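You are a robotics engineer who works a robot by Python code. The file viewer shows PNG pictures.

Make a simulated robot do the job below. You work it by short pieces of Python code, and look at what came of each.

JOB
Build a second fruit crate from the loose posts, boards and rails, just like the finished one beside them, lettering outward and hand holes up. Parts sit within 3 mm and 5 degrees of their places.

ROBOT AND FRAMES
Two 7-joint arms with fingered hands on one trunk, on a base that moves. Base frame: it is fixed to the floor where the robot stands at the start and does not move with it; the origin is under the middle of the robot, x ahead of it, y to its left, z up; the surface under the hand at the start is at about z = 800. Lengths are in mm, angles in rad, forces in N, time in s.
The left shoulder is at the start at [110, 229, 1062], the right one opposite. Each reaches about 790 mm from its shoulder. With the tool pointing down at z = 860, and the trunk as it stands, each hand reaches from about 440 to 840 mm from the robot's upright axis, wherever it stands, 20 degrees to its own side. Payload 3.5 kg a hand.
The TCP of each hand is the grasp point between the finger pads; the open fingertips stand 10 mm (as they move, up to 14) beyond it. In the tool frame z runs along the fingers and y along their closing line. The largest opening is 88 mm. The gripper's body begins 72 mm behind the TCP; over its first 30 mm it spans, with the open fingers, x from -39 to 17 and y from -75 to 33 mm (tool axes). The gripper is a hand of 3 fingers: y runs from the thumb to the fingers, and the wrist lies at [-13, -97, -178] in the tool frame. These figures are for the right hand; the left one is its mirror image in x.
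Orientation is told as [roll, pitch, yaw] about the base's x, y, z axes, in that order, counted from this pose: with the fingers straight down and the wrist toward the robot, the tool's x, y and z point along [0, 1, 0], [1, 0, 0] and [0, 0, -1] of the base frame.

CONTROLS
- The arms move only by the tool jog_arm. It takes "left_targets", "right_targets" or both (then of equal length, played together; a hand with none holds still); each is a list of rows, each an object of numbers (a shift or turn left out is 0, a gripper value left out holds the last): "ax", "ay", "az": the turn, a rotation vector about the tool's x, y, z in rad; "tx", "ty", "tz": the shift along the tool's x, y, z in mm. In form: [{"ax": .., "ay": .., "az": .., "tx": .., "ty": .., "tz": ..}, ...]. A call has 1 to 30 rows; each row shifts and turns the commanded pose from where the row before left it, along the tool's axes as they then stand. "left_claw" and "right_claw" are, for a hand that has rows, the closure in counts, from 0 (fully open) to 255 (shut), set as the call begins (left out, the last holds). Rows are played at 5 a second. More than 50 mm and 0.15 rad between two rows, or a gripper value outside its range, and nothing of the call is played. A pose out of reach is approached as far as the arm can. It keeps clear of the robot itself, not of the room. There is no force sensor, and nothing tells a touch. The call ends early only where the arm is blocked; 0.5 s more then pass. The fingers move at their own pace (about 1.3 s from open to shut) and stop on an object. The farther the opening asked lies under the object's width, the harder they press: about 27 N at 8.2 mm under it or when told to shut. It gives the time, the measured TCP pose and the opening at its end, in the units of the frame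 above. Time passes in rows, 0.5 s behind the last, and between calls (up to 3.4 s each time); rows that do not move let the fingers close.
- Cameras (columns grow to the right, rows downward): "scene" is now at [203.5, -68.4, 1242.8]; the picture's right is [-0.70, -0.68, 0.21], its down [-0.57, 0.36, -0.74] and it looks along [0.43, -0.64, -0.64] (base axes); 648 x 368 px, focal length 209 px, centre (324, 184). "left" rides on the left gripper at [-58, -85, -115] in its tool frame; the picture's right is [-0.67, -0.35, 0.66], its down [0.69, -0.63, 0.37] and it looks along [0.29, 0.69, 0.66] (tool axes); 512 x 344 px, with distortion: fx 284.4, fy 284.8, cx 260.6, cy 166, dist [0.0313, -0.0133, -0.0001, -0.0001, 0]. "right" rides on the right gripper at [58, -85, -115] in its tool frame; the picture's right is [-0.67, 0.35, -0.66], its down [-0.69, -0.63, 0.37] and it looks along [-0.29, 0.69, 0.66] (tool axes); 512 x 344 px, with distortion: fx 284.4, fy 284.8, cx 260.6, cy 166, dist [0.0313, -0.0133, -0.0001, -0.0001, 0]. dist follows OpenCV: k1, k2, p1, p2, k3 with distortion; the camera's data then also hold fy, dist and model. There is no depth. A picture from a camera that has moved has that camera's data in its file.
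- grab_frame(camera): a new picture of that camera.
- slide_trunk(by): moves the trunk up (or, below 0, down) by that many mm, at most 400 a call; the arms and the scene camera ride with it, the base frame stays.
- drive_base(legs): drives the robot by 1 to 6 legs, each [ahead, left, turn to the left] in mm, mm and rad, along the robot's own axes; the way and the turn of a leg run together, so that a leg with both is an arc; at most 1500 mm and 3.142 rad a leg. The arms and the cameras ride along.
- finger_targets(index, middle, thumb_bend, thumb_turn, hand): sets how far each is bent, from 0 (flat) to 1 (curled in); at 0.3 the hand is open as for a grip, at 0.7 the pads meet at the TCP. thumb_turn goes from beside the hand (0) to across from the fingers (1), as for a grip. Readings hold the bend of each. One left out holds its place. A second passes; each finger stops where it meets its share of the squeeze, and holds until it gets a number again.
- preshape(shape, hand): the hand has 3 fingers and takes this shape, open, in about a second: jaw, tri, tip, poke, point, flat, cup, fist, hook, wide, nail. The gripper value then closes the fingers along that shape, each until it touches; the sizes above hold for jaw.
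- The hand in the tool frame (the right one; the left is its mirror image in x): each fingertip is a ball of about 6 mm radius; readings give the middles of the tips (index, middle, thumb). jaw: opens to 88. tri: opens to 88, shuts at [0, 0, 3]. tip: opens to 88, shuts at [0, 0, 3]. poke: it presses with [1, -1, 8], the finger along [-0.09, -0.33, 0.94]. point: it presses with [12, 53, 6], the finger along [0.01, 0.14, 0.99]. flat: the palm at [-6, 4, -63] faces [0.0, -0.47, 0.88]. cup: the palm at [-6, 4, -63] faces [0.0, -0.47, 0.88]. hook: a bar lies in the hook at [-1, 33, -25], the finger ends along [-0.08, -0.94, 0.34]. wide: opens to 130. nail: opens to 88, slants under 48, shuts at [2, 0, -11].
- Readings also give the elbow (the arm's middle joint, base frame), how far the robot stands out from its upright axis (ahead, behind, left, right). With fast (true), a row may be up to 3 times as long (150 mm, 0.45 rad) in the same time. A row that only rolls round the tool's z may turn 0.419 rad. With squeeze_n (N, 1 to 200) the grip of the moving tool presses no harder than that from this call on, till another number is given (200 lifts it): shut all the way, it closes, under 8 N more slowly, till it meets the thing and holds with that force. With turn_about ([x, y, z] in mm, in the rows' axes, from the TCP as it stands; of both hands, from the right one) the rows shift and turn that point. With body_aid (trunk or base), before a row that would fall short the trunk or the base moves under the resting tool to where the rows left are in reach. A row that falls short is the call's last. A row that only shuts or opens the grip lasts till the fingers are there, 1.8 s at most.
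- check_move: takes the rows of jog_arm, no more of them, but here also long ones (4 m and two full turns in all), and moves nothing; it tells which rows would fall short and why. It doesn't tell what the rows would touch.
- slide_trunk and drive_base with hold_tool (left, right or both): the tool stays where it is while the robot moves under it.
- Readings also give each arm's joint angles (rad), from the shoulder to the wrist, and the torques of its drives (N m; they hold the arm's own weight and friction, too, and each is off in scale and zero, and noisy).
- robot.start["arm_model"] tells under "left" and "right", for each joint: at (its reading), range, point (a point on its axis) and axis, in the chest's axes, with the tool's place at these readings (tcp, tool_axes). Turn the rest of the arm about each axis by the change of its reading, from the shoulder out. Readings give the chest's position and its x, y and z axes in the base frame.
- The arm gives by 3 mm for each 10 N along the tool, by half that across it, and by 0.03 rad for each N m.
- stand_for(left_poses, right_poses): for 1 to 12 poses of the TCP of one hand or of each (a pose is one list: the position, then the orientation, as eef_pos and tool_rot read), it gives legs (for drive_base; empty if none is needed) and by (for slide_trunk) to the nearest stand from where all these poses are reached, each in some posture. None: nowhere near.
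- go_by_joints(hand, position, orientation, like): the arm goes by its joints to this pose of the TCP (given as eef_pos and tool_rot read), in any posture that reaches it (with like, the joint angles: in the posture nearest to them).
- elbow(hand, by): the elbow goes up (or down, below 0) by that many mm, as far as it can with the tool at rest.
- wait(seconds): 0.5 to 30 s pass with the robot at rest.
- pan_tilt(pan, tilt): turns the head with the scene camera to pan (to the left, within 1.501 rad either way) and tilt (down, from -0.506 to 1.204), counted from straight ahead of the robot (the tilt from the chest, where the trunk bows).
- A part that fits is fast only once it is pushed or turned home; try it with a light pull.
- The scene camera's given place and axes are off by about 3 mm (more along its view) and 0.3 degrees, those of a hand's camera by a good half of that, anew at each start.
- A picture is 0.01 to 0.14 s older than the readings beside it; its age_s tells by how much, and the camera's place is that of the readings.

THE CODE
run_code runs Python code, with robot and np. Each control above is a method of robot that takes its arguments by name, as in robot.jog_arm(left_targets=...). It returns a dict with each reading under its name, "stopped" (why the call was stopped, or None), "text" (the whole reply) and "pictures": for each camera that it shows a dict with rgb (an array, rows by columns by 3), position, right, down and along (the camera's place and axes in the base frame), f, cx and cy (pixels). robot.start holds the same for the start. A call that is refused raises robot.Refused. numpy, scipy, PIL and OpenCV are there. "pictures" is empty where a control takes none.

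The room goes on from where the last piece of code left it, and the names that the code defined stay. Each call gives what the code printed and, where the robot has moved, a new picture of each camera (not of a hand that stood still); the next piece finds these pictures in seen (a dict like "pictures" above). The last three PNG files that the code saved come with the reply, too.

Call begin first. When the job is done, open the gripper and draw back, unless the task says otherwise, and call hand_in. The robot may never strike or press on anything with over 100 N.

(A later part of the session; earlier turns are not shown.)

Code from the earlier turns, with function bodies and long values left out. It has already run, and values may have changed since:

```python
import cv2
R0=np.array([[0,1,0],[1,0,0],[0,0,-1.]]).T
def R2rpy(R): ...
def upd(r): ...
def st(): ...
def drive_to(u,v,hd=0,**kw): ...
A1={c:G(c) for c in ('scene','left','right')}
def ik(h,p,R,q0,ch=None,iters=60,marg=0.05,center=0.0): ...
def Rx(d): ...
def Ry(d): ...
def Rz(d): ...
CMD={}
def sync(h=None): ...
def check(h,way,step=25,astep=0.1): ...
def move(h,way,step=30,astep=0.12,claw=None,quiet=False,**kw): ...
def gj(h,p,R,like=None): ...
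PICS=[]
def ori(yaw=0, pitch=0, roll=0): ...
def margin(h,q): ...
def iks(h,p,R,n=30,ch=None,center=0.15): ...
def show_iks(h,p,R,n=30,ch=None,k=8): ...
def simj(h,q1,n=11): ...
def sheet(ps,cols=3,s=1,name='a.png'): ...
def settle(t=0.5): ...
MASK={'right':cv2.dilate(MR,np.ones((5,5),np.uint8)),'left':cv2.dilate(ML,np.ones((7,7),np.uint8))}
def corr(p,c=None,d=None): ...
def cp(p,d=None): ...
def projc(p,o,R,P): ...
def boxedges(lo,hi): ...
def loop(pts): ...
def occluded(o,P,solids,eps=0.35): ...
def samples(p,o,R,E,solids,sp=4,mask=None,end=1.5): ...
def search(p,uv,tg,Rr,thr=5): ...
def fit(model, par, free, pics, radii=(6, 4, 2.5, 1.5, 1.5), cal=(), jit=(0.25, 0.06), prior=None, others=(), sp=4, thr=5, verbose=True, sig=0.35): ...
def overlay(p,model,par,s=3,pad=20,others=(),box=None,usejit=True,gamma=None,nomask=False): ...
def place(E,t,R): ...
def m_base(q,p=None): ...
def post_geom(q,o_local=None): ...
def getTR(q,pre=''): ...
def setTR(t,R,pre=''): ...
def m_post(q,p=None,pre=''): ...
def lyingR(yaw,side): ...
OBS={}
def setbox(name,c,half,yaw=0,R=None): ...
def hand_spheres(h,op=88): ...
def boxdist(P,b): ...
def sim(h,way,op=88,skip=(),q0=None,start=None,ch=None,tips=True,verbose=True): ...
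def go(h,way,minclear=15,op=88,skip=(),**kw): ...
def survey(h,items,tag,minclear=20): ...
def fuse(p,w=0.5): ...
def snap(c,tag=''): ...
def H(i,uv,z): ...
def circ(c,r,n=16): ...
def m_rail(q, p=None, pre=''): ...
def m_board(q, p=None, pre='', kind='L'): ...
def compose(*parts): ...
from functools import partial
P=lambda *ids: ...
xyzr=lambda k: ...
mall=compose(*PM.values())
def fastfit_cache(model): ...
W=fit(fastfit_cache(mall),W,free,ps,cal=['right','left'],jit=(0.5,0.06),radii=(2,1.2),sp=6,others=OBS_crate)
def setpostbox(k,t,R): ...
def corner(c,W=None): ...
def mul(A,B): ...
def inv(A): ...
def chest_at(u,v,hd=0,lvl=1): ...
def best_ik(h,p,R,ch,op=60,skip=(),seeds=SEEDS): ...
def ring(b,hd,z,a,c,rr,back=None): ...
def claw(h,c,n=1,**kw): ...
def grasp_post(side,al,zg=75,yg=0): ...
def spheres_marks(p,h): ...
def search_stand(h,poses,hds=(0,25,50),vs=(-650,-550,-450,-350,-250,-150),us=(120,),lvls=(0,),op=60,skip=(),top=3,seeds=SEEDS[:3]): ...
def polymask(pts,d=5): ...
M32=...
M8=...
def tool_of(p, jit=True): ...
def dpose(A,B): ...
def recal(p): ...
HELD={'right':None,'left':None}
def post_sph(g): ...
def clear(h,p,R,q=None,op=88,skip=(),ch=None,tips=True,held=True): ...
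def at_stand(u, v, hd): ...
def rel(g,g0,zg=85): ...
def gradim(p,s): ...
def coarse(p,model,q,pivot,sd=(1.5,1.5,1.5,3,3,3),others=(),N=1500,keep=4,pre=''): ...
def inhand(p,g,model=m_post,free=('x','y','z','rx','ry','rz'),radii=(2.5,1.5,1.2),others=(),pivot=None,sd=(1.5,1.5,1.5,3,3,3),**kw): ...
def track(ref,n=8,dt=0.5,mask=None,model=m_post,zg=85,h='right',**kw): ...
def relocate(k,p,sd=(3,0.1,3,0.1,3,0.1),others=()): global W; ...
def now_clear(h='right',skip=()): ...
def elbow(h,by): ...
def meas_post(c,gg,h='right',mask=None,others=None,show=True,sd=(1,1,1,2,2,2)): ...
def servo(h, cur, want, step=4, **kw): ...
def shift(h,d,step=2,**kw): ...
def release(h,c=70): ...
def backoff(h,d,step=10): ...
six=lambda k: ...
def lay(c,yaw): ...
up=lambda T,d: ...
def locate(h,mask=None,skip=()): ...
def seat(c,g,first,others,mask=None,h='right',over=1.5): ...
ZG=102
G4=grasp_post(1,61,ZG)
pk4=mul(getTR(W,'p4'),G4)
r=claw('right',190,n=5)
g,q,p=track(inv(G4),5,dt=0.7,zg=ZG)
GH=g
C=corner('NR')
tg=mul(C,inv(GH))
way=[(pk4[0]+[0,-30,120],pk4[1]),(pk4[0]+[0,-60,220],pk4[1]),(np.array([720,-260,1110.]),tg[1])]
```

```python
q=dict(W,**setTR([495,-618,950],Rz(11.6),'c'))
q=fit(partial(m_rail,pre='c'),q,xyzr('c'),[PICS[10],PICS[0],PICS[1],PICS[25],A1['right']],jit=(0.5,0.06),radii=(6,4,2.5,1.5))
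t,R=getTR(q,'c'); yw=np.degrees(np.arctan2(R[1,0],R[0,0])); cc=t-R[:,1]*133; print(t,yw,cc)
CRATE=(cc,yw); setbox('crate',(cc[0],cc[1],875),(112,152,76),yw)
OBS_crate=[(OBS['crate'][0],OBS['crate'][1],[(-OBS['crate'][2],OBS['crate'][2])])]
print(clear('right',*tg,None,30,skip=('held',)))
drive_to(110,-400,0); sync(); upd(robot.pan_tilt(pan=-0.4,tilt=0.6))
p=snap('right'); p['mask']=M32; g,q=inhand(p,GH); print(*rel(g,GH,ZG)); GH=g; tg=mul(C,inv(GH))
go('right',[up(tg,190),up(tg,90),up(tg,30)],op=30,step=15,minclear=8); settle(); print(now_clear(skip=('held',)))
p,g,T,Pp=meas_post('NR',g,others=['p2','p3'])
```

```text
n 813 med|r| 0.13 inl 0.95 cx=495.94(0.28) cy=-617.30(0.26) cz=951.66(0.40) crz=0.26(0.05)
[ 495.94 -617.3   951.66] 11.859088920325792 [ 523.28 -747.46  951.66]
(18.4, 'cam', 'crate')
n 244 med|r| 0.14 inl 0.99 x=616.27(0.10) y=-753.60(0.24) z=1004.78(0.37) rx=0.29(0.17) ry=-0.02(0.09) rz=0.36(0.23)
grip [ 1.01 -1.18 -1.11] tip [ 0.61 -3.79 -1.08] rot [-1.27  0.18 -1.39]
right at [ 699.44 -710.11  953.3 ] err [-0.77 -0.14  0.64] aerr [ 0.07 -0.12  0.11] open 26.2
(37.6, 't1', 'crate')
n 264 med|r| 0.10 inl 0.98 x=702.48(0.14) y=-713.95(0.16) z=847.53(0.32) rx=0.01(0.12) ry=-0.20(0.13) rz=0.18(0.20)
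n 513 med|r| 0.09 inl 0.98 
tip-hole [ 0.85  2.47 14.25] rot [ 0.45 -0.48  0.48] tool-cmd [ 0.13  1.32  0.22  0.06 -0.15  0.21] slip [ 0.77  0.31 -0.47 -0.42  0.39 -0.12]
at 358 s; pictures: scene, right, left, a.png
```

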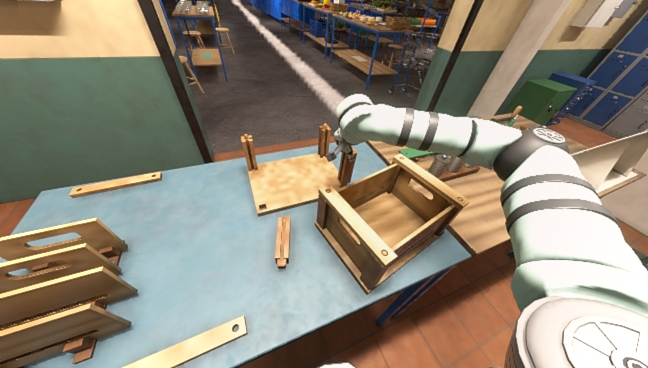

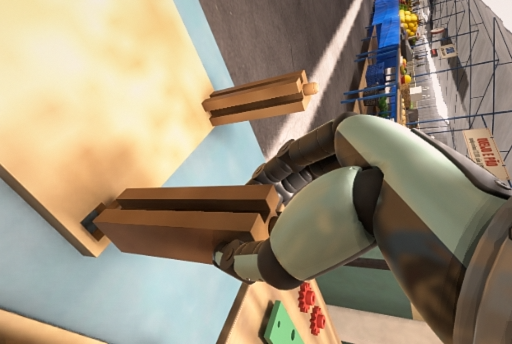

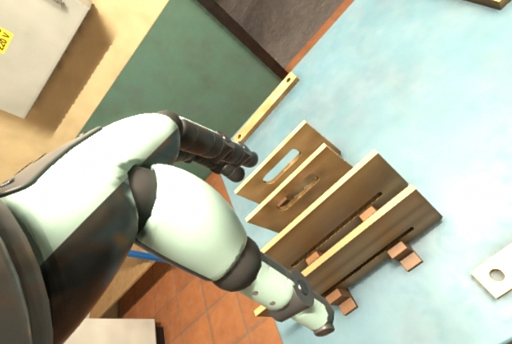

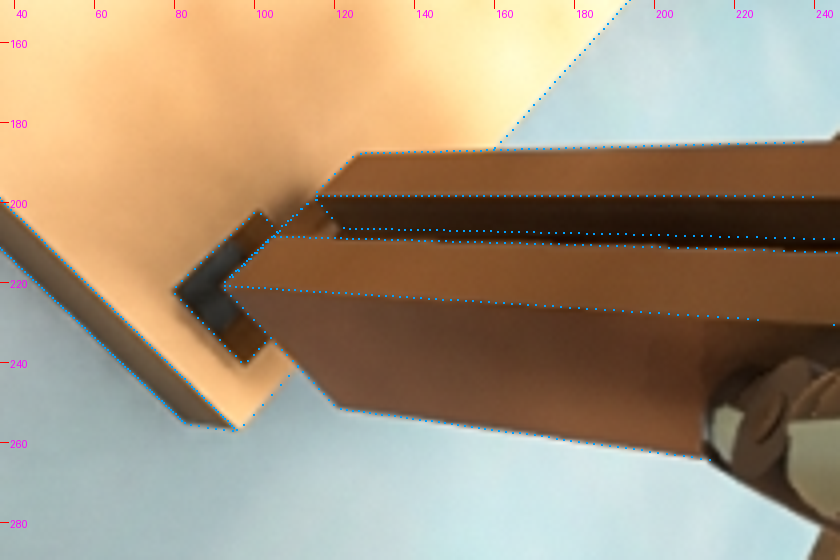

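```python
def centre_and_seat(c,g,Pp,others,mask=None,h='right'):
    C=corner(c)
    for i in range(4):
        servo(h,Pp,up(C,20)); settle()
        p,g2,T,Pp=meas_post(c,g,others=others,mask=mask,show=False); sl=np.abs(dpose(g2,g)).max(); g=g2
        tip=Pp[0]+Pp[1]@[0,0,-16.1]-C[0]
        if np.abs(tip[:2]).max()<0.9 and sl<1.2: break
    else:
        print('not centred'); return p,g,T,Pp
    return seat(c,g,(-0.7*tip[0],-0.7*tip[1],-tip[2]-7.5),others,mask,h)
p,g,T,Pp=centre_and_seat('NR',g,Pp,['p2','p3']); print(now_clear(skip=('held',)))
```

```text
right at [ 700.18 -711.75  943.  ] err [-0.23 -0.29  0.7 ] aerr [0.17 0.13 0.08] open 26.2
n 257 med|r| 0.12 inl 0.98 x=700.26(0.15) y=-714.90(0.16) z=836.82(0.33) rx=0.10(0.13) ry=0.06(0.13) rz=0.29(0.21)
n 520 med|r| 0.10 inl 0.98 
tip-hole [-1.41  1.03  3.62] rot [ 1.09  0.4  -0.66] tool-cmd [-0.68  0.58  0.16  0.2   0.13  0.15] slip [ 1.18  0.05 -0.29  0.35  0.95  0.51]
right at [ 699.37 -710.78  942.8 ] err [-1.55 -0.6   0.29] aerr [0.17 0.18 0.33] open 27.7
n 267 med|r| 0.14 inl 0.98 x=700.05(0.14) y=-713.90(0.16) z=837.00(0.32) rx=-0.07(0.13) ry=-0.04(0.13) rz=0.49(0.20)
n 523 med|r| 0.10 inl 0.99 
tip-hole [-1.31  1.84  4.27] rot [0.85 0.67 0.76] tool-cmd [-0.57  0.06  0.47  0.17  0.13  0.4 ] slip [ 1.97 -1.2  -0.98  0.38  0.89 -0.74]
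right at [ 699.55 -711.24  942.7 ] err [-1.3  -1.02  0.63] aerr [ 0.   -0.14  0.1 ] open 26.3
n 268 med|r| 0.10 inl 0.99 x=702.47(0.14) y=-716.66(0.16) z=837.25(0.31) rx=-0.04(0.13) ry=-0.18(0.13) rz=0.45(0.18)
n 523 med|r| 0.10 inl 0.98 
tip-hole [ 1.87 -0.29  4.68] rot [-0.01 -0.97 -0.24] tool-cmd [-0.26 -0.3   0.84  0.02 -0.14  0.22] slip [ 0.15  0.79 -0.48 -0.59  0.13  0.36]
right at [ 700.63 -709.87  943.  ] err [-0.38  0.09  1.68] aerr [-0.19 -0.02 -0.07] open 26.6
n 267 med|r| 0.10 inl 0.99 x=701.59(0.14) y=-715.46(0.17) z=837.18(0.32) rx=0.10(0.13) ry=0.08(0.13) rz=0.46(0.19)
n 524 med|r| 0.11 inl 0.99 
tip-hole [-0.51  0.07  3.45] rot [-0.19  0.31  0.02] tool-cmd [-0.43  0.29  0.55 -0.13 -0.02  0.02] slip [-0.09  0.02  0.22  0.06 -0.04 -0.29]
right at [ 700.69 -710.59  930.8 ] err [-0.67 -0.59  0.44] aerr [-0.19 -0.02 -0.07] open 26.6
n 242 med|r| 0.11 inl 0.99 x=701.88(0.16) y=-716.57(0.19) z=825.53(0.34) rx=-0.26(0.16) ry=-0.11(0.16) rz=0.26(0.21)
n 531 med|r| 0.12 inl 0.99 
tip-hole [ 0.11 -0.37 -7.05] rot [-0.57  0.11  0.  ] tool-cmd [-0.61  0.67  0.9  -0.15 -0.07  0.04] slip [-0.6   0.28  0.2  -0.11 -0.36  0.1 ]
right at [ 700.66 -710.5   922.5 ] err [-0.56 -0.26  2.69] aerr [-0.19 -0.14 -0.07] open 26.6
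n 247 med|r| 0.10 inl 0.99 x=702.14(0.14) y=-715.79(0.17) z=817.26(0.33) rx=0.02(0.15) ry=0.14(0.13) rz=0.35(0.20)
n 542 med|r| 0.11 inl 0.98 
tip-hole [  0.07  -0.26 -15.99] rot [-0.32  0.14  0.1 ] tool-cmd [-0.48  0.76  2.05 -0.14 -0.13 -0.03] slip [-0.06 -0.1  -0.49  0.    0.24 -0.18]
(16.9, 'cam', 'crate')
at 367 s; pictures: scene, right
```

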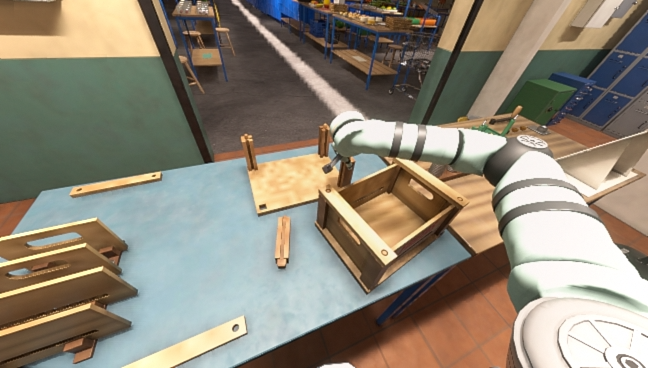

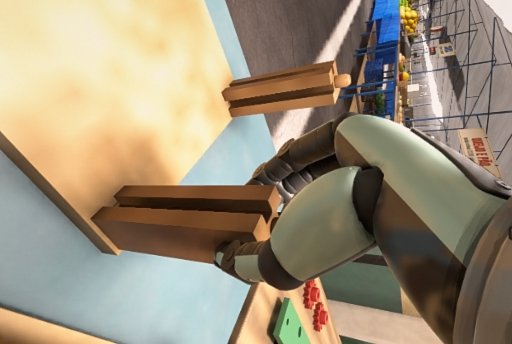

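```python
release('right',100); shift('right',(0,0,2))
W.update(setTR(*corner('NR'),'p4')); setpostbox('p4',*corner('NR'))
go('right',(CMD['right'][0]-CMD['right'][1][:,2]*80,CMD['right'][1]),op=53,skip=('p4',),step=10,minclear=10)
go('right',[up(CMD['right'],60),(np.array([620,-520,1060.]),ori(30,0))],op=53,claw=70); settle()
p=snap('right','p1'); p['mask']=M32|MASK['right']
for h,side,als,hds,vs in (('right',1,(-40,-30),(0,20),(-450,-350,-250)),('left',-1,(-20,0),(0,-20),(-650,-550,-450))):
    for al in als:
        a=mul(getTR(W,'p1'),grasp_post(side,al,58)); print(h,al,clear(h,*a,None,62,skip=('p1','table')))
        search_stand(h,[a,up(a,80)],hds=hds,us=(0,100),vs=vs,lvls=(1,),skip=('p1','table'),top=3,op=62)
```

```text
right at [ 700.18 -711.22  923.6 ] err [-1.03 -0.98  1.79] aerr [-0.07 -0.02  0.04] open 52.5
right at [ 701.42 -674.54  994.6 ] err [0.52 0.42 0.99] aerr [-0.07  0.04 -0.3 ] open 52.5
right at [ 619.81 -519.7  1060.3 ] err [-0.19  0.3   0.3 ] aerr [ 0.09 -0.15  0.11] open 64.0
right -40 (19.3, 'wrist', 'crate')
   hd 20 u 0 v -250 l 1 m0.33 (13.5, 'fa4', 'crate') [ 0.47  1.79 -0.94  2.12 -0.04 -0.38  0.94]
   hd 0 u 0 v -250 l 1 m0.53 (-0.9, 'fa4', 'crate') [ 1.04  1.28 -1.19  1.9   0.81 -0.51 -0.01]
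   hd 0 u 0 v -350 l 1 m0.51 (-14.4, 'fa3', 'crate') [ 1.12  1.03 -1.2   1.91  0.71 -0.81  0.25]
right -30 (11.3, 'wrist', 'crate')
   hd 20 u 0 v -250 l 1 m0.42 (11.3, 'wrist', 'crate') [ 0.32  1.77 -0.7   2.04  0.89 -0.25  0.07]
   hd 0 u 0 v -250 l 1 m0.62 (2.7, 'fa4', 'crate') [ 1.09  1.26 -1.18  1.81  1.32 -0.56 -0.35]
   hd 20 u 0 v -350 l 1 m0.31 (3.2, 'fa4', 'crate') [ 0.8   1.56 -1.04  2.13  0.75 -0.62  0.44]
left -20 (49.7, 'f2', 'crate')
   hd 0 u 0 v -450 l 1 m0.86 (49.7, 'f2', 'crate') [ 1.27  0.46 -0.96  1.23  1.84 -1.18 -0.87]
   hd 0 u 0 v -550 l 1 m0.79 (49.7, 'f2', 'crate') [ 1.16  0.69 -0.88  1.38  1.97 -1.25 -0.97]
   hd -20 u 0 v -450 l 1 m0.72 (48.0, 'fa1', 'b1') [ 1.08  1.07 -1.01  1.72  1.8  -0.9  -0.69]
left 0 (44.7, 'f2', 'crate')
   hd 0 u 0 v -550 l 1 m0.64 (44.7, 'f2', 'crate') [ 1.27  0.47 -0.76  0.95  2.16 -1.76 -0.78]
   hd 0 u 100 v -550 l 1 m0.64 (27.9, 'elbow', 'b1') [ 1.16  0.76 -0.97  1.59  2.14 -1.45 -0.58]
   hd -20 u 0 v -450 l 1 m0.61 (29.7, 'elbow', 'b1') [ 1.08  0.86 -0.8   1.39  2.13 -1.44 -0.58]
at 375 s; pictures: scene, right
```

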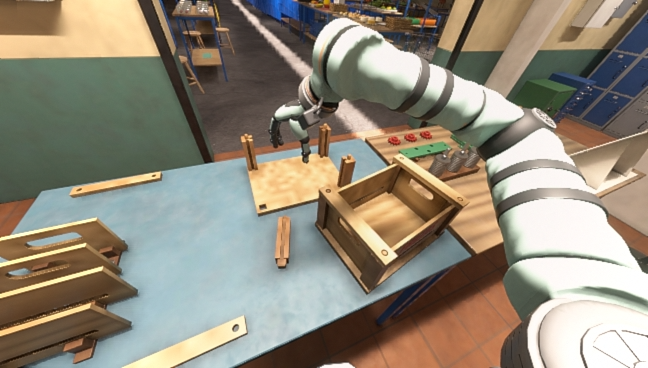

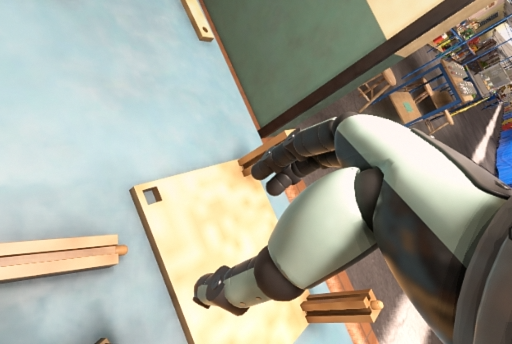

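```python
relocate('p1',p,sd=(1,0.1,1,0.1,1,0.1))
go('right',(np.array([560,-800,1120.]),R0),op=64)
Gt=grasp_post(-1,-20,58); a=mul(getTR(W,'p1'),Gt)
for yaw in (-50,-60,-70):
    L1=lay((600,-290),yaw); b=mul(L1,Gt); print(yaw)
    search_stand('left',[a,b],hds=(0,-20),us=(40,100),vs=(-550,-450),lvls=(1,),skip=('p1','table'),top=2,op=62)
    c=mul(L1,grasp_post(1,52,66))
    search_stand('right',[c],hds=(0,20),us=(-60,30,110),vs=(-250,-150),lvls=(1,),skip=('p1','table'),top=2,op=62)
```

```text
n 497 med|r| 0.14 inl 0.94 p1x=521.13(0.37) p1y=-461.33(0.30) p1rz=-0.29(0.13)
right at [ 560.6  -801.32 1120.3 ] err [ 0.6  -1.32  0.3 ] aerr [0.06 0.   0.03] open 64.0
-50
   hd 0 u 100 v -450 l 1 m0.46 (8.4, 'cam', 'b2') [ 1.3   0.68 -1.22  1.75  1.63 -0.94 -0.49]
   hd 0 u 40 v -450 l 1 m0.48 (7.3, 'fa2', 'b1') [ 1.28  0.57 -1.08  1.46  1.79 -1.07 -0.73]
   hd 20 u 30 v -250 l 1 m0.89 (45.1, 'elbow', 'crate') [ 0.53  0.48  0.26  1.44  1.95 -1.8   0.52]
   hd 0 u 110 v -150 l 1 m0.78 (49.1, 'body', 'plate') [ 0.62  0.46  0.01  1.43  2.09 -1.89  0.49]
-60
   hd 0 u 40 v -450 l 1 m0.38 (10.0, 'cam', 'b3') [ 1.28  0.57 -1.08  1.46  1.79 -1.07 -0.73]
   hd 0 u 100 v -450 l 1 m0.38 (10.0, 'cam', 'b3') [ 1.3   0.68 -1.22  1.75  1.63 -0.94 -0.49]
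   hd 20 u -60 v -150 l 1 m0.93 (50.8, 'wrist', 'crate') [ 0.72  0.6   0.5   0.96  1.9  -1.9   0.33]
   hd 20 u 30 v -150 l 1 m0.83 (50.8, 'wrist', 'crate') [ 0.35  0.58  0.42  1.49  2.03 -1.79  0.51]
-70
   hd 0 u 40 v -450 l 1 m0.27 (20.9, 'cam', 'b3') [ 1.28  0.57 -1.08  1.46  1.79 -1.07 -0.73]
   hd -20 u 100 v -450 l 1 m0.26 (20.9, 'cam', 'b3') [ 1.11  1.19 -1.18  2.12  1.39 -0.77 -0.22]
   hd 20 u 30 v -150 l 1 m0.87 (60.1, 'wrist', 'crate') [ 0.28  0.49  0.49  1.64  1.86 -1.68  0.6 ]
   hd 0 u 30 v -150 l 1 m0.80 (38.6, 'fa1', 'crate') [ 0.74  0.76 -0.44  1.36  2.06 -1.1   0.35]
at 377 s; pictures: scene, right
```

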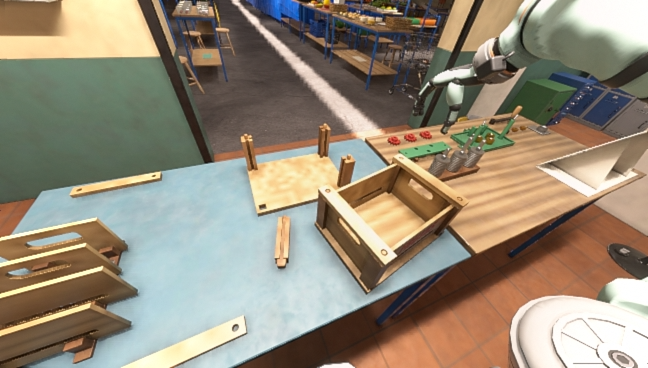

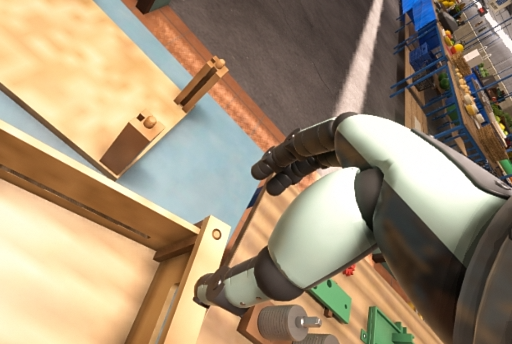

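```python
L1=lay((600,-315),-65); b=mul(L1,Gt)
drive_to(50,-470,0); sync(); upd(robot.pan_tilt(pan=0,tilt=0.6))
hv=up(a,170)
q,e=ik('left',*hv,[1.5,0.7,-1.2,1.6,1.9,-1.1,-0.6],center=0.1); print(q,e)
simj('left',q,6)
sim('left',[up(a,60),a,up(a,40),up(b,40),b],op=62,q0=q,start=hv,skip=('p1','table'))
```

```text
[ 1.46  0.72 -0.87  1.63  2.05 -1.41 -0.46] 8.154216263142339e-16
  tcp [ 383. -170. 1121.] elb [ 113.   51. 1204.] wr [ 285. -159. 1298.]
  tcp [ 437. -203. 1128.] elb [ 191.   38. 1232.] wr [ 350. -188. 1310.]
  tcp [ 490. -254. 1116.] elb [ 271.   10. 1229.] wr [ 415. -227. 1302.]
  tcp [ 535. -321. 1085.] elb [ 342.  -29. 1198.] wr [ 475. -272. 1273.]
  tcp [ 565. -397. 1041.] elb [ 394.  -78. 1144.] wr [ 525. -321. 1225.]
  tcp [ 577. -479.  989.] elb [ 420. -135. 1076.] wr [ 559. -372. 1160.]
sim clear (25.8, 'fa2', 'b1', array([ 600., -315.,  819.])) margin 0.18 err 0.000 q [ 1.24  0.68 -0.87  0.99  2.6  -2.11 -1.6 ]
at 380 s; pictures: scene, right, left
```

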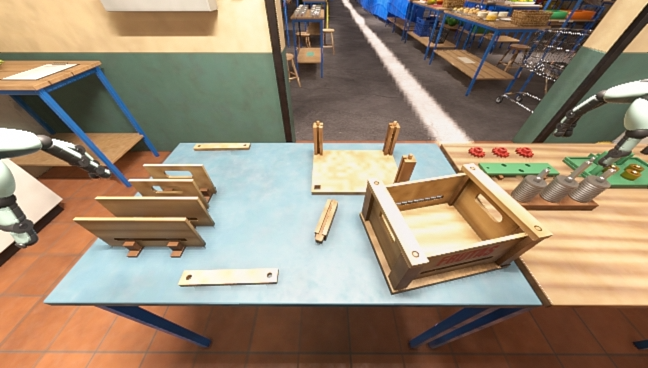

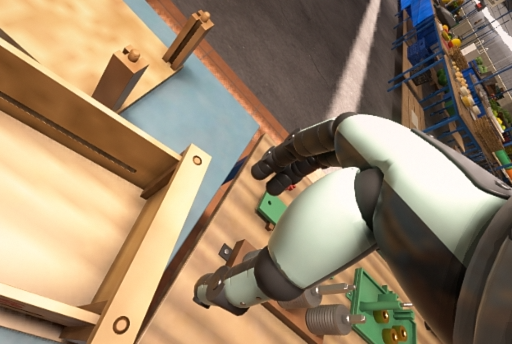

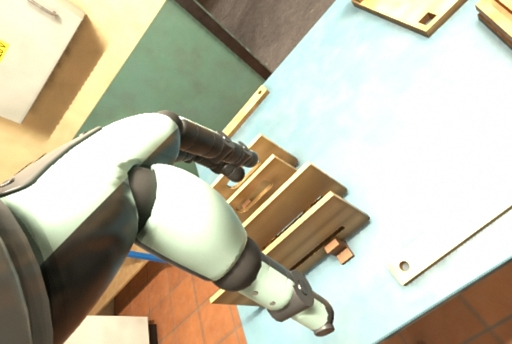

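```python
def mirror(m):
    o=np.zeros_like(m); o[:,8:]=m[:,::-1][:,:-8]; o[:,:8]=o[:,8:9]; return cv2.dilate(o,np.ones((5,5),np.uint8))
M32L=mirror(M32); M8L=mirror(M8)
hv=(a[0]+[0,40,220],a[1]); q,e=ik('left',*hv,q)
gj('left',*hv,like=q)
go('left',[up(a,120),up(a,50)],op=70,claw=70,step=20,skip=('p1',)); settle(); print(now_clear('left'))
p=locate('left',M32L|MASK['left']); st()
sim('left',[a,up(a,40),up(b,40),b],op=62,skip=('p1','table')); print(check('left',[a,up(a,40),up(b,40),b])[:200])
overlay(p,mall,W,s=2,box=(0,0,512,344)).save('a.png')
```

```text
left gj at [ 577.06 -438.74 1038.2 ] err [ 0.28  0.24 -0.53] [-0.04  0.26  0.03] q [ 1.51  0.85 -0.81  1.66  2.23 -1.5  -0.45]
left at [ 577.1  -478.47  868.9 ] err [0.32 0.52 0.17] aerr [ 0.1  -0.27  0.09] open 65.9
(33.1, 'idx', 'p1')
n 487 med|r| 0.18 inl 0.93 
tool-cmd [ 0.37  0.92  0.84  0.11 -0.08  0.02]
left [ 577.38 -478.36  868.5 ] rpy [  20.11    0.17 -107.51] open 65.9 q [ 1.23  0.66 -0.91  1.63  1.82 -1.25 -0.61] elb [ 401.3  -131.84 1006.7 ]
right [ 500.46 -874.   1121.3 ] rpy [ 0.    0.   -0.03] open 64.0 q [ 1.3   2.01 -0.72  1.99  2.19 -1.43  0.9 ] elb [ 143.13 -986.75 1225.2 ]
base (array([  46.45, -472.32]), np.float64(-0.0004808570811907775)) out [563.0, 264.0, 411.0, 590.0] trunk [-186.0, 268.0] chest [  79.98 -471.77 1106.4 ] t 386.2
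sim clear (25.5, 'fa2', 'b1', array([ 600., -315.,  819.])) margin 0.18 err 0.000 q [ 1.24  0.69 -0.88  1.    2.6  -2.1  -1.6 ]
every row is in reach
left fingertips at the last pose, as now bent (base frame): [[409.0, -510.0, 813.0], [410.0, -523.0, 818.0], [485.0, -509.0, 816.0]]
at 386 s; pictures: scene, left, a.png
```

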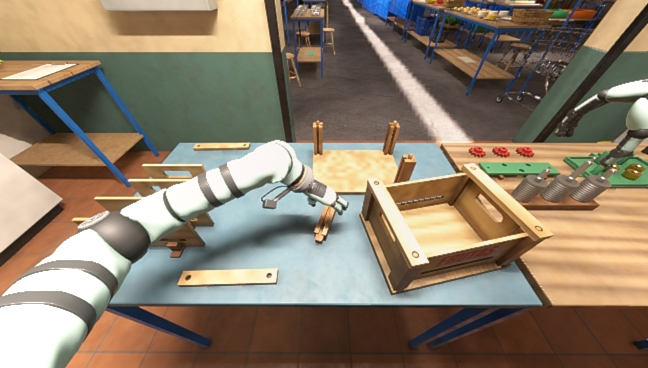

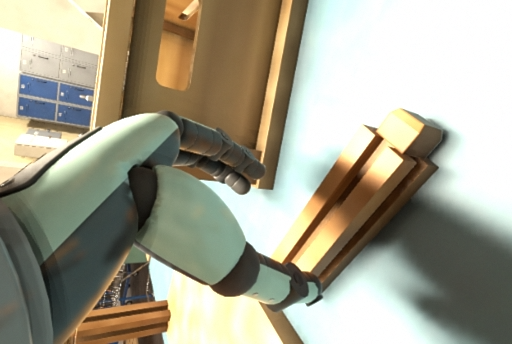

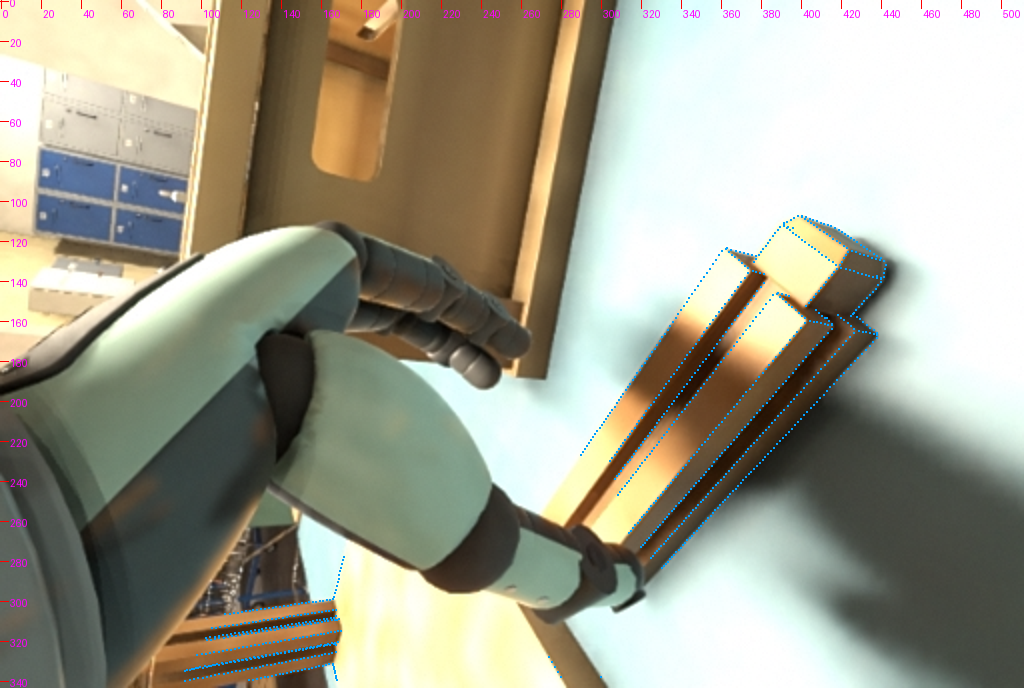

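```python
elbow('left',50)
go('left',up(a,0.3),op=65,skip=('p1','table'),step=10); settle()
r=claw('left',140); r=claw('left',188,n=5)
print(r['left_opening'],r['left_fingertips'],r['left_bend'])
move('left',up(a,25),step=8); settle()
p=snap('left'); p['mask']=M32L; g,q=inhand(p,inv(Gt)); print(*rel(g,inv(Gt),58))
OBS.pop('p1'); HELD['left']=post_sph(g); b=mul(L1,inv(g))
sim('left',[up(a,40),up(b,40),up(b,12)],op=30,skip=('table',))
go('left',[up(a,40),up(b,40),up(b,12)],op=30,skip=('table',),minclear=10,step=15,astep=0.08); settle(); print(now_clear('left',('table',)))
p=snap('left'); p['mask']=M32L; g,q=inhand(p,g); print(dpose(getTR(q),L1))
```

```text
elbow [ 411.44 -122.81 1054.5 ] [ 1.4   0.76 -1.18  1.63  1.91 -1.   -0.69]
left at [ 577.   -479.89  818.2 ] err [ 0.22 -0.91 -0.83] aerr [ 0.13 -0.16  0.09] open 65.9
25.2 [[-5.0, 17.3, 4.1], [9.8, 18.6, 2.8], [0.2, -19.7, 2.1]] [0.58, 0.58, 0.57, 1.0]
left at [ 576.23 -480.94  843.2 ] err [-0.55 -1.96 -0.53] aerr [ 0.13 -0.16  0.09] open 25.2
n 355 med|r| 0.19 inl 0.96 x=521.48(0.04) y=-462.56(0.17) z=840.41(0.18) rx=-0.12(0.16) ry=-0.06(0.11) rz=0.01(0.09)
grip [ 0.68 -0.41 -0.16] tip [ 0.95  0.55 -0.16] rot [ 0.74 -0.21  0.33]
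sim clear (37.5, 'cam', 'b3', array([ 600., -316.,  831.])) margin 0.10 err 0.000 q [ 1.32  0.76 -1.07  1.03  2.71 -1.97 -1.69]
left at [ 599.75 -317.03  831.7 ] err [ 0.13 -1.3   0.54] aerr [-0.11 -0.04  0.06] open 25.3
(38.9, 'cam', 'b3')
n 381 med|r| 0.16 inl 0.92 x=575.46(0.12) y=-263.87(0.12) z=828.18(0.16) rx=-0.08(0.11) ry=0.01(0.14) rz=0.07(0.08)
[-0.02 -1.44 12.78  0.06 -0.33  0.59]
at 398 s; pictures: scene, left
```

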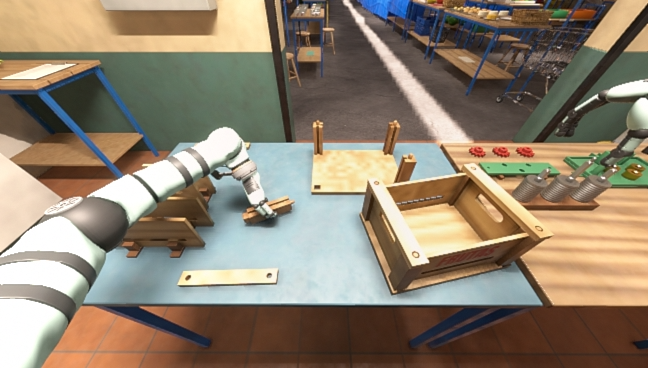

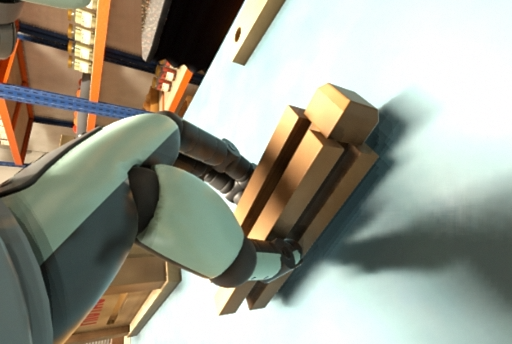

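```python
servo('left',getTR(q),up(L1,0.3)); settle()
release('left'); W.update(setTR(*L1,'p1')); setpostbox('p1',*L1)
go('left',up(CMD['left'],70),op=65,skip=('table','p1'),step=12); settle()
p=snap('left','p1'); p['mask']=M32L|MASK['left']; relocate('p1',p); print(dpose(getTR(W,'p1'),L1))
go('left',[(np.array([570,-330,1020.]),ori(-110,0)),(np.array([480,-190,1110.]),ori(-20,0))],op=65); st()
ZG=70; G1=grasp_post(1,52,ZG); c=mul(getTR(W,'p1'),G1)
for u,v,hd in ((0,-170,15),(30,-150,0),(-40,-130,10),(60,-130,15)):
    ch,cm=at_stand(u,v,hd); print(u,v,hd)
    sim('right',[up(c,250),up(c,100),c],op=62,start=cm['right'],ch=ch,skip=('p1','table'))
```

```text
left at [ 599.82 -315.82  818.  ] err [ 0.7  -1.28 -0.6 ] aerr [ 0.01 -0.21  0.14] open 25.3
left at [ 600.18 -316.75  888.4 ] err [ 1.06 -2.22 -0.2 ] aerr [ 0.06 -0.19  0.19] open 65.0
n 469 med|r| 0.21 inl 0.97 p1x=576.90(0.24) p1y=-261.86(0.33) p1rz=0.09(0.08)
[1.41 0.58 0.   0.   0.   0.15]
left at [ 479.14 -191.19 1109.6 ] err [-0.86 -1.19 -0.4 ] aerr [-0.28 -0.26 -0.08] open 65.0
left [ 479.14 -191.19 1109.6 ] rpy [ -0.17  -0.34 -20.08] open 65.0 q [ 1.86  1.87 -1.18  2.21  2.19 -1.38  0.9 ] elb [ 181.31   42.5  1220.2 ]
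right [ 499.28 -874.02 1121.1 ] rpy [ 0.    0.   -0.03] open 64.0 q [ 1.35  2.01 -0.76  1.98  2.19 -1.44  0.91] elb [ 142.15 -987.55 1226.2 ]
base (array([  46.45, -472.32]), np.float64(-0.0004808570811907775)) out [512.0, 264.0, 588.0, 590.0] trunk [-186.0, 268.0] chest [  78.02 -473.92 1106.5 ] t 409.7
0 -170 15
sim clear (5.8, 'fa2', 'crate', array([ 607., -327.,  818.])) margin 0.05 err 0.000 q [ 0.73  1.25 -0.83  1.35  2.79 -0.83 -0.17]
30 -150 0
sim clear (6.8, 'fa1', 'crate', array([ 607., -327.,  843.])) margin 0.29 err 0.000 q [ 0.9   0.89 -0.74  1.2   2.45 -1.06  0.08]
-40 -130 10
sim clear (26.1, 'wrist', 'crate', array([ 607., -327.,  843.])) margin 0.10 err 0.000 q [ 0.92  1.   -0.76  0.91  2.72 -1.2  -0.08]
60 -130 15
sim clear (7.1, 'fa2', 'crate', array([ 607., -327.,  818.])) margin 0.05 err 0.267 q [ 0.38  1.36 -0.56  1.57  2.77 -0.81 -0.2 ]
at 410 s; pictures: scene, left
```

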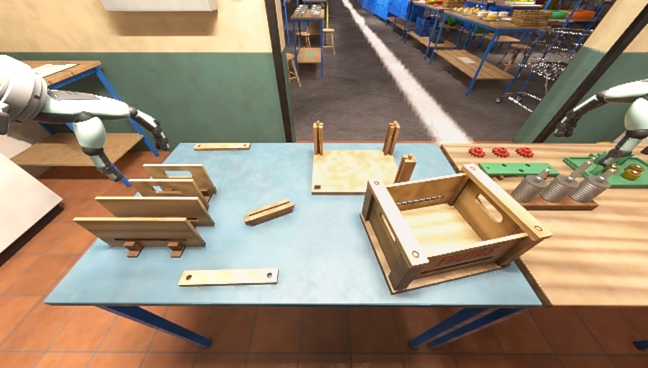

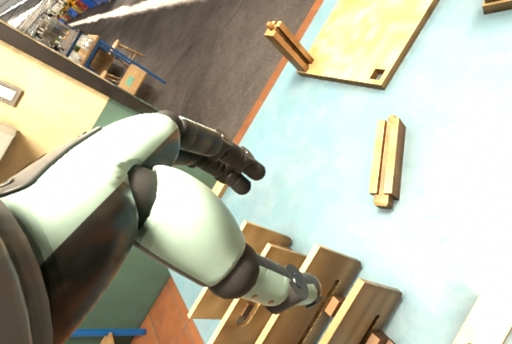

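```python
for al in (42,35):
  G1=grasp_post(1,al,64); c=mul(getTR(W,'p1'),G1)
  for u,v,hd in ((30,-150,0),(-20,-130,5),(40,-120,-10),(0,-200,0)):
    ch,cm=at_stand(u,v,hd); print(al,u,v,hd,end=' ')
    sim('right',[up(c,250),up(c,100),c],op=62,start=cm['right'],ch=ch,skip=('p1','table'))
```

```text
42 30 -150 0 sim clear (10.8, 'fa1', 'crate', array([ 604., -321.,  819.])) margin 0.46 err 0.000 q [ 0.91  0.94 -0.77  1.36  2.19 -0.96  0.21]
42 -20 -130 5 sim clear (45.5, 'fa1', 'crate', array([ 604., -321.,  819.])) margin 0.36 err 0.000 q [ 0.93  0.97 -0.74  1.14  2.36 -1.05  0.06]
42 40 -120 -10 sim clear (42.7, 'fa1', 'crate', array([ 604., -321.,  844.])) margin 0.45 err 0.000 q [ 1.05  0.71 -0.77  1.14  2.19 -1.15  0.16]
42 0 -200 0 sim clear (3.9, 'fa1', 'crate', array([ 604., -321.,  844.])) margin 0.56 err 0.000 q [ 1.    0.77 -0.76  1.22  2.07 -0.99  0.27]
35 30 -150 0 sim clear (14.6, 'fa1', 'crate', array([ 604., -320.,  819.])) margin 0.56 err 0.000 q [ 0.93  0.97 -0.8   1.44  2.01 -0.93  0.31]
35 -20 -130 5 sim clear (47.6, 'fa1', 'crate', array([ 604., -320.,  819.])) margin 0.47 err 0.000 q [ 0.94  1.   -0.76  1.24  2.18 -0.99  0.15]
35 40 -120 -10 sim clear (44.9, 'fa1', 'crate', array([ 604., -320.,  844.])) margin 0.55 err 0.000 q [ 1.05  0.74 -0.79  1.24  2.03 -1.1   0.23]
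35 0 -200 0 sim clear (6.4, 'fa1', 'crate', array([ 604., -320.,  819.])) margin 0.55 err 0.000 q [ 1.02  0.8  -0.8   1.3   1.91 -0.97  0.38]
at 410 s; pictures: none, as the robot has not moved
```

```python
ZG=66; G1=grasp_post(1,46,ZG); c=mul(getTR(W,'p1'),G1)
drive_to(15,-110,np.radians(-4)); sync(); upd(robot.pan_tilt(pan=-0.4,tilt=0.5))
go('right',up(c,250),op=64); print(now_clear())
go('right',up(c,120),op=64); print(now_clear())
go('right',up(c,45),op=64,step=15,skip=('p1',)); settle(); print(now_clear(skip=('p1',))); st()
p=snap('right','p1'); p['mask']=M32|MASK['right']
relocate('p1',p,sd=(1,0.1,1,0.1,1,0.1)); recal(p); c=mul(getTR(W,'p1'),G1)
sim('right',[up(c,25),c],op=62,skip=('p1','table'))
```

```text
right at [ 606.05 -322.   1068.4 ] err [ 0.62  0.61 -0.16] aerr [-0.12  0.01  0.49] open 64.0
(118.8, 'elbow', 'crate')
right at [ 606.08 -322.63  937.4 ] err [ 0.65 -0.02 -1.16] aerr [-0.07 -0.1   0.37] open 64.0
(67.5, 'fa1', 'crate')
right at [ 604.93 -322.43  863.6 ] err [-0.5   0.18  0.04] aerr [-0.07 -0.1   0.37] open 64.0
(45.2, 'wrist', 'crate')
left [ 467.    142.09 1109.9 ] rpy [ -0.06  -0.23 -24.09] open 65.0 q [ 1.87  1.87 -1.18  2.22  2.19 -1.39  0.91] elb [ 183.86  394.71 1221.6 ]
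right [ 605.02 -322.39  863.8 ] rpy [45.89 -0.06 25.53] open 64.0 q [ 1.03  0.89 -0.72  1.18  2.37 -1.2   0.19] elb [ 291.36 -544.98  998.2 ]
base (array([  14.91, -106.64]), np.float64(-0.06448085708119078)) out [669.0, 265.0, 589.0, 489.0] trunk [-186.0, 268.0] chest [  48.74 -110.79 1107.1 ] t 419.6
n 572 med|r| 0.22 inl 0.94 p1x=576.99(0.12) p1y=-261.85(0.28) p1rz=0.08(0.07)
sim clear (41.1, 'wrist', 'crate', array([ 606., -323.,  819.])) margin 0.50 err 0.000 q [ 0.99  0.8  -0.71  1.05  2.36 -1.2   0.07]
at 420 s; pictures: scene, right, left
```

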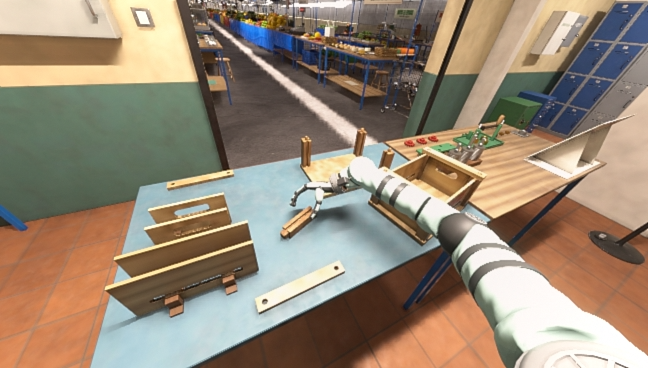

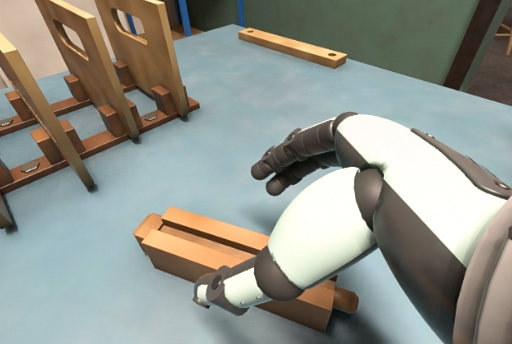

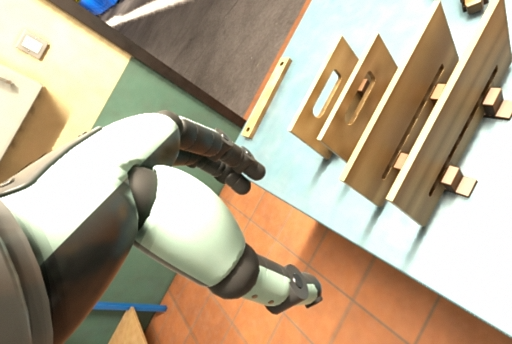

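```python
go('right',[up(c,22),up(c,0.4)],op=62,skip=('p1','table'),step=8); settle()
r=claw('right',140); r=claw('right',190,n=5)
print(r['right_opening'],r['right_fingertips'],r['right_bend'])
move('right',up(c,22),step=6)
g,q,p=track(inv(G1),3,dt=0.7,zg=ZG)
_corner=corner
def corner(c,W=None):
    if c=='NL0': return _corner('NL',W)[0],_corner('NR',W)[1]
    return _corner(c,W)
GH=g; HELD['right']=post_sph(g); OBS.pop('p1')
C=corner('NL0'); tg=mul(C,inv(GH))
go('right',[up(c,120),up(c,230)],op=30,skip=('table',),minclear=10,step=20)
for u,v,hd in ((110,-300,0),(110,-400,0),(110,-300,20),(110,-400,20),(110,-200,0)):
    ch,cm=at_stand(u,v,hd); print(u,v,hd,cm['right'][0])
    sim('right',[up(tg,180),up(tg,100),tg],op=30,start=cm['right'],ch=ch,skip=('held',))
```

```text
right at [ 605.57 -322.72  817.9 ] err [-0.   -0.14 -1.06] aerr [-0.12  0.01 -0.25] open 64.0
26.0 [[4.3, 19.3, 3.1], [-9.2, 19.5, 3.1], [-0.2, -21.2, 3.4]] [0.58, 0.58, 0.58, 1.0]
right at [ 606.41 -322.39  840.7 ] err [0.84 0.18 0.14] aerr [-0.17 -0.02 -0.19] open 26.6
427.0 grip [ 0.12 -0.3  -0.21] tip [-0.31 -0.19 -0.21] rot [0.08 0.3  0.63] 26.6 [ 19.3  19.  -20.2]
427.7 grip [ 0.08 -0.22 -0.2 ] tip [-0.31 -0.19 -0.2 ] rot [0.02 0.27 0.66] 26.6 [ 19.3  19.  -20.2]
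428.4 grip [ 0.13 -0.33 -0.21] tip [-0.32 -0.18 -0.2 ] rot [0.11 0.31 0.63] 26.6 [ 19.3  19.  -20.2]
right at [ 605.97 -323.21 1049.3 ] err [ 0.4  -0.63  0.74] aerr [ 0.22  0.1  -0.25] open 26.8
110 -300 0 [ 713.35 -477.43 1048.56]
sim clear (55.5, 'idx', 'plate', array([ 702., -446.,  884.])) margin 0.45 err 0.000 q [ 1.78  0.58 -1.72  1.54  1.55 -2.05  1.86]
110 -400 0 [ 713.35 -577.43 1048.56]
sim clear (55.5, 'idx', 'plate', array([ 702., -446.,  884.])) margin 0.47 err 0.000 q [ 1.88  0.26 -1.78  1.22  1.68 -2.02  1.84]
110 -300 20 [ 737.65 -260.37 1048.56]
sim clear (55.5, 'idx', 'plate', array([ 702., -446.,  884.])) margin 0.35 err 0.000 q [ 1.62  1.12 -1.68  1.95  1.66 -2.29  2.16]
110 -400 20 [ 737.65 -360.37 1048.56]
sim clear (55.5, 'idx', 'plate', array([ 702., -446.,  884.])) margin 0.43 err 0.000 q [ 1.8   0.79 -1.81  1.71  1.83 -2.25  2.23]
110 -200 0 [ 713.35 -377.43 1048.56]
sim clear (55.5, 'idx', 'plate', array([ 702., -446.,  884.])) margin 0.44 err 0.000 q [ 1.63  0.88 -1.6   1.72  1.35 -2.01  1.72]
at 431 s; pictures: scene, right
```

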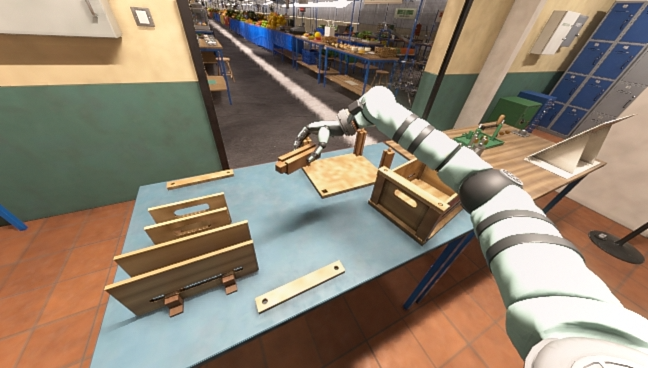

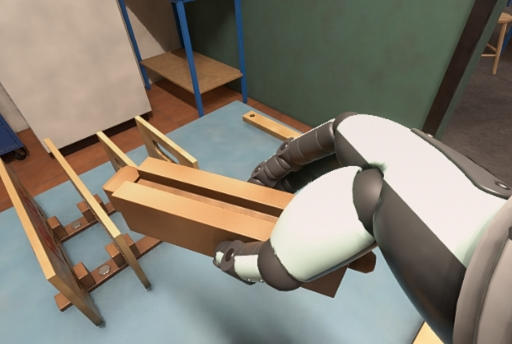

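```python
drive_to(110,-300,0); sync(); upd(robot.pan_tilt(pan=-0.3,tilt=0.6))
go('right',up(tg,180),op=30,step=20,astep=0.08); settle(); print(now_clear())
p=snap('right'); p['mask']=M32; g,q=inhand(p,GH); print(*rel(g,GH,ZG)); GH=g; tg=mul(C,inv(GH))
go('right',[up(tg,90),up(tg,30)],op=30,step=15,minclear=8); settle(); print(now_clear(skip=('held',)))
p,g,T,Pp=meas_post('NL0',g,others=['p2','p3','p4'])
```

```text
right at [ 701.97 -444.35 1065.7 ] err [0.27 1.33 1.69] aerr [-0.19 -0.14  0.15] open 26.0
(152.0, 'held', 'crate')
n 262 med|r| 0.14 inl 0.96 x=703.68(0.10) y=-437.90(0.15) z=997.69(0.11) rx=0.07(0.37) ry=0.03(0.21) rz=0.21(0.19)
grip [ 0.58  0.93 -0.71] tip [ 1.85 11.43 -0.03] rot [ 7.34 -1.05  2.46]
right at [ 702.09 -446.34  915.3 ] err [0.82 0.   0.91] aerr [-0.13  0.31  0.22] open 26.2
(86.7, 'idx', 'plate')
n 291 med|r| 0.16 inl 0.97 x=702.25(0.10) y=-447.01(0.18) z=847.58(0.10) rx=0.26(0.36) ry=0.05(0.18) rz=-0.24(0.18)
n 776 med|r| 0.14 inl 0.91 
tip-hole [ 0.32  2.44 12.79] rot [ 1.11 -0.13  0.04] tool-cmd [-0.06  0.76 -0.9  -0.06  0.07  0.26] slip [ 1.07  0.35 -1.01  0.08  1.18  0.24]
at 443 s; pictures: scene, right, left, a.png
```

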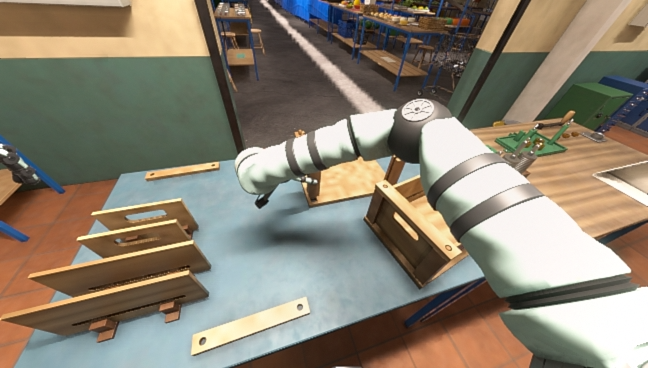

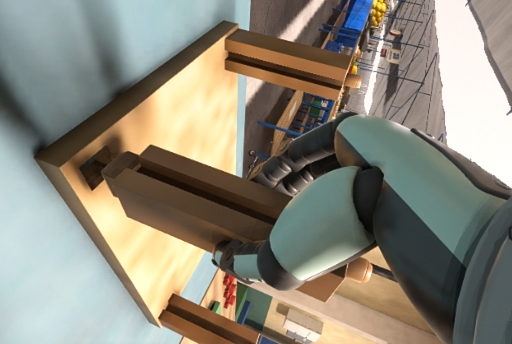

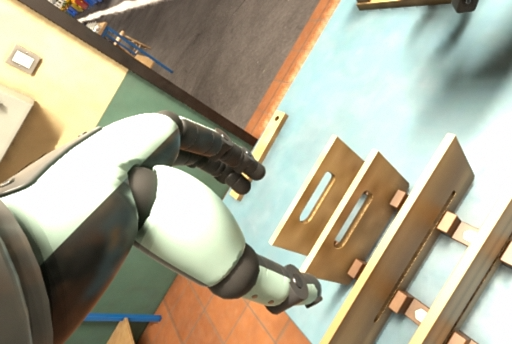

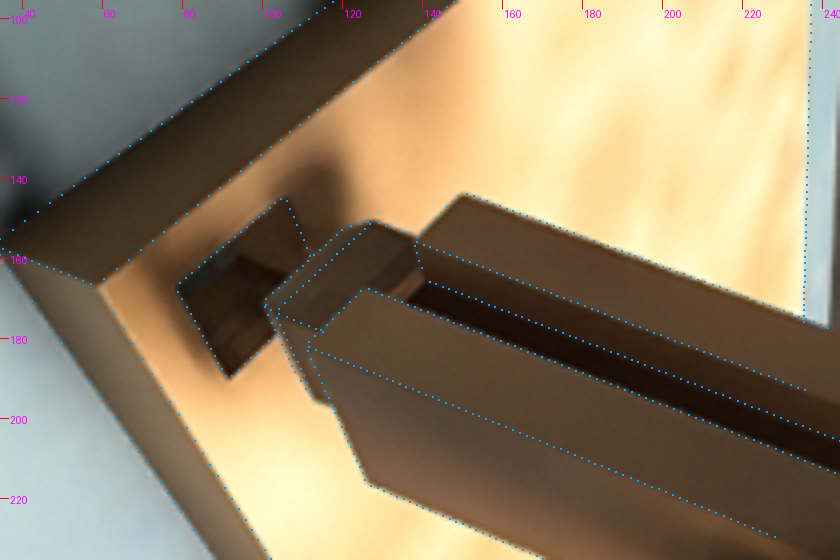

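```python
def centre_and_seat(c,g,Pp,others,mask=None,h='right',over=1.5):
    C=corner(c)
    for i in range(6):
        servo(h,Pp,up(C,20),quiet=True); settle()
        p,g2,T,Pp=meas_post(c,g,others=others,mask=mask,show=False); sl=np.abs(dpose(g2,g)).max(); g=g2
        tip=Pp[0]+Pp[1]@[0,0,-16.1]-C[0]
        if np.abs(tip[:2]).max()<0.9 and sl<1.2: break
    else:
        print('not centred'); return p,g,T,Pp
    return seat(c,g,(-0.7*tip[0],-0.7*tip[1],-tip[2]-7.5),others,mask,h,over)
_fit=fit
def fit(*a,**k):
    k.setdefault('verbose',VERB[0]); return _fit(*a,**k)
VERB=[False]
p,g,T,Pp=centre_and_seat('NL0',g,Pp,['p2','p3','p4'],over=-0.3); print(now_clear(skip=('held',)))
```

```text
tip-hole [ 0.24 -0.66  4.39] rot [-0.12  0.27 -0.05] tool-cmd [ 0.4   0.28 -0.47 -0.12 -0.16  0.26] slip [-0.1  -0.43  0.07  0.35 -0.08 -0.37]
right at [ 700.56 -446.28  894.1 ] err [-0.41  0.39  0.51] aerr [-0.18  0.02  0.21] open 26.2
tip-hole [ 0.58 -1.4  -7.82] rot [-1.25  0.08  0.11] tool-cmd [ 0.75  0.43 -0.72 -0.14 -0.14  0.26] slip [-0.55  0.18  0.84 -0.28 -1.11  0.12]
right at [ 701.96 -444.89  887.7 ] err [1.4  1.94 2.09] aerr [-0.18 -0.03  0.09] open 26.2
tip-hole [  0.58  -1.64 -14.69] rot [-1.8  -0.26 -0.14] tool-cmd [ 0.52  1.35  0.31 -0.18 -0.17  0.25] slip [-0.53  0.56  0.57 -0.02 -0.49  0.42]
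(58.5, 'idx', 'plate')
at 448 s; pictures: scene, right
```

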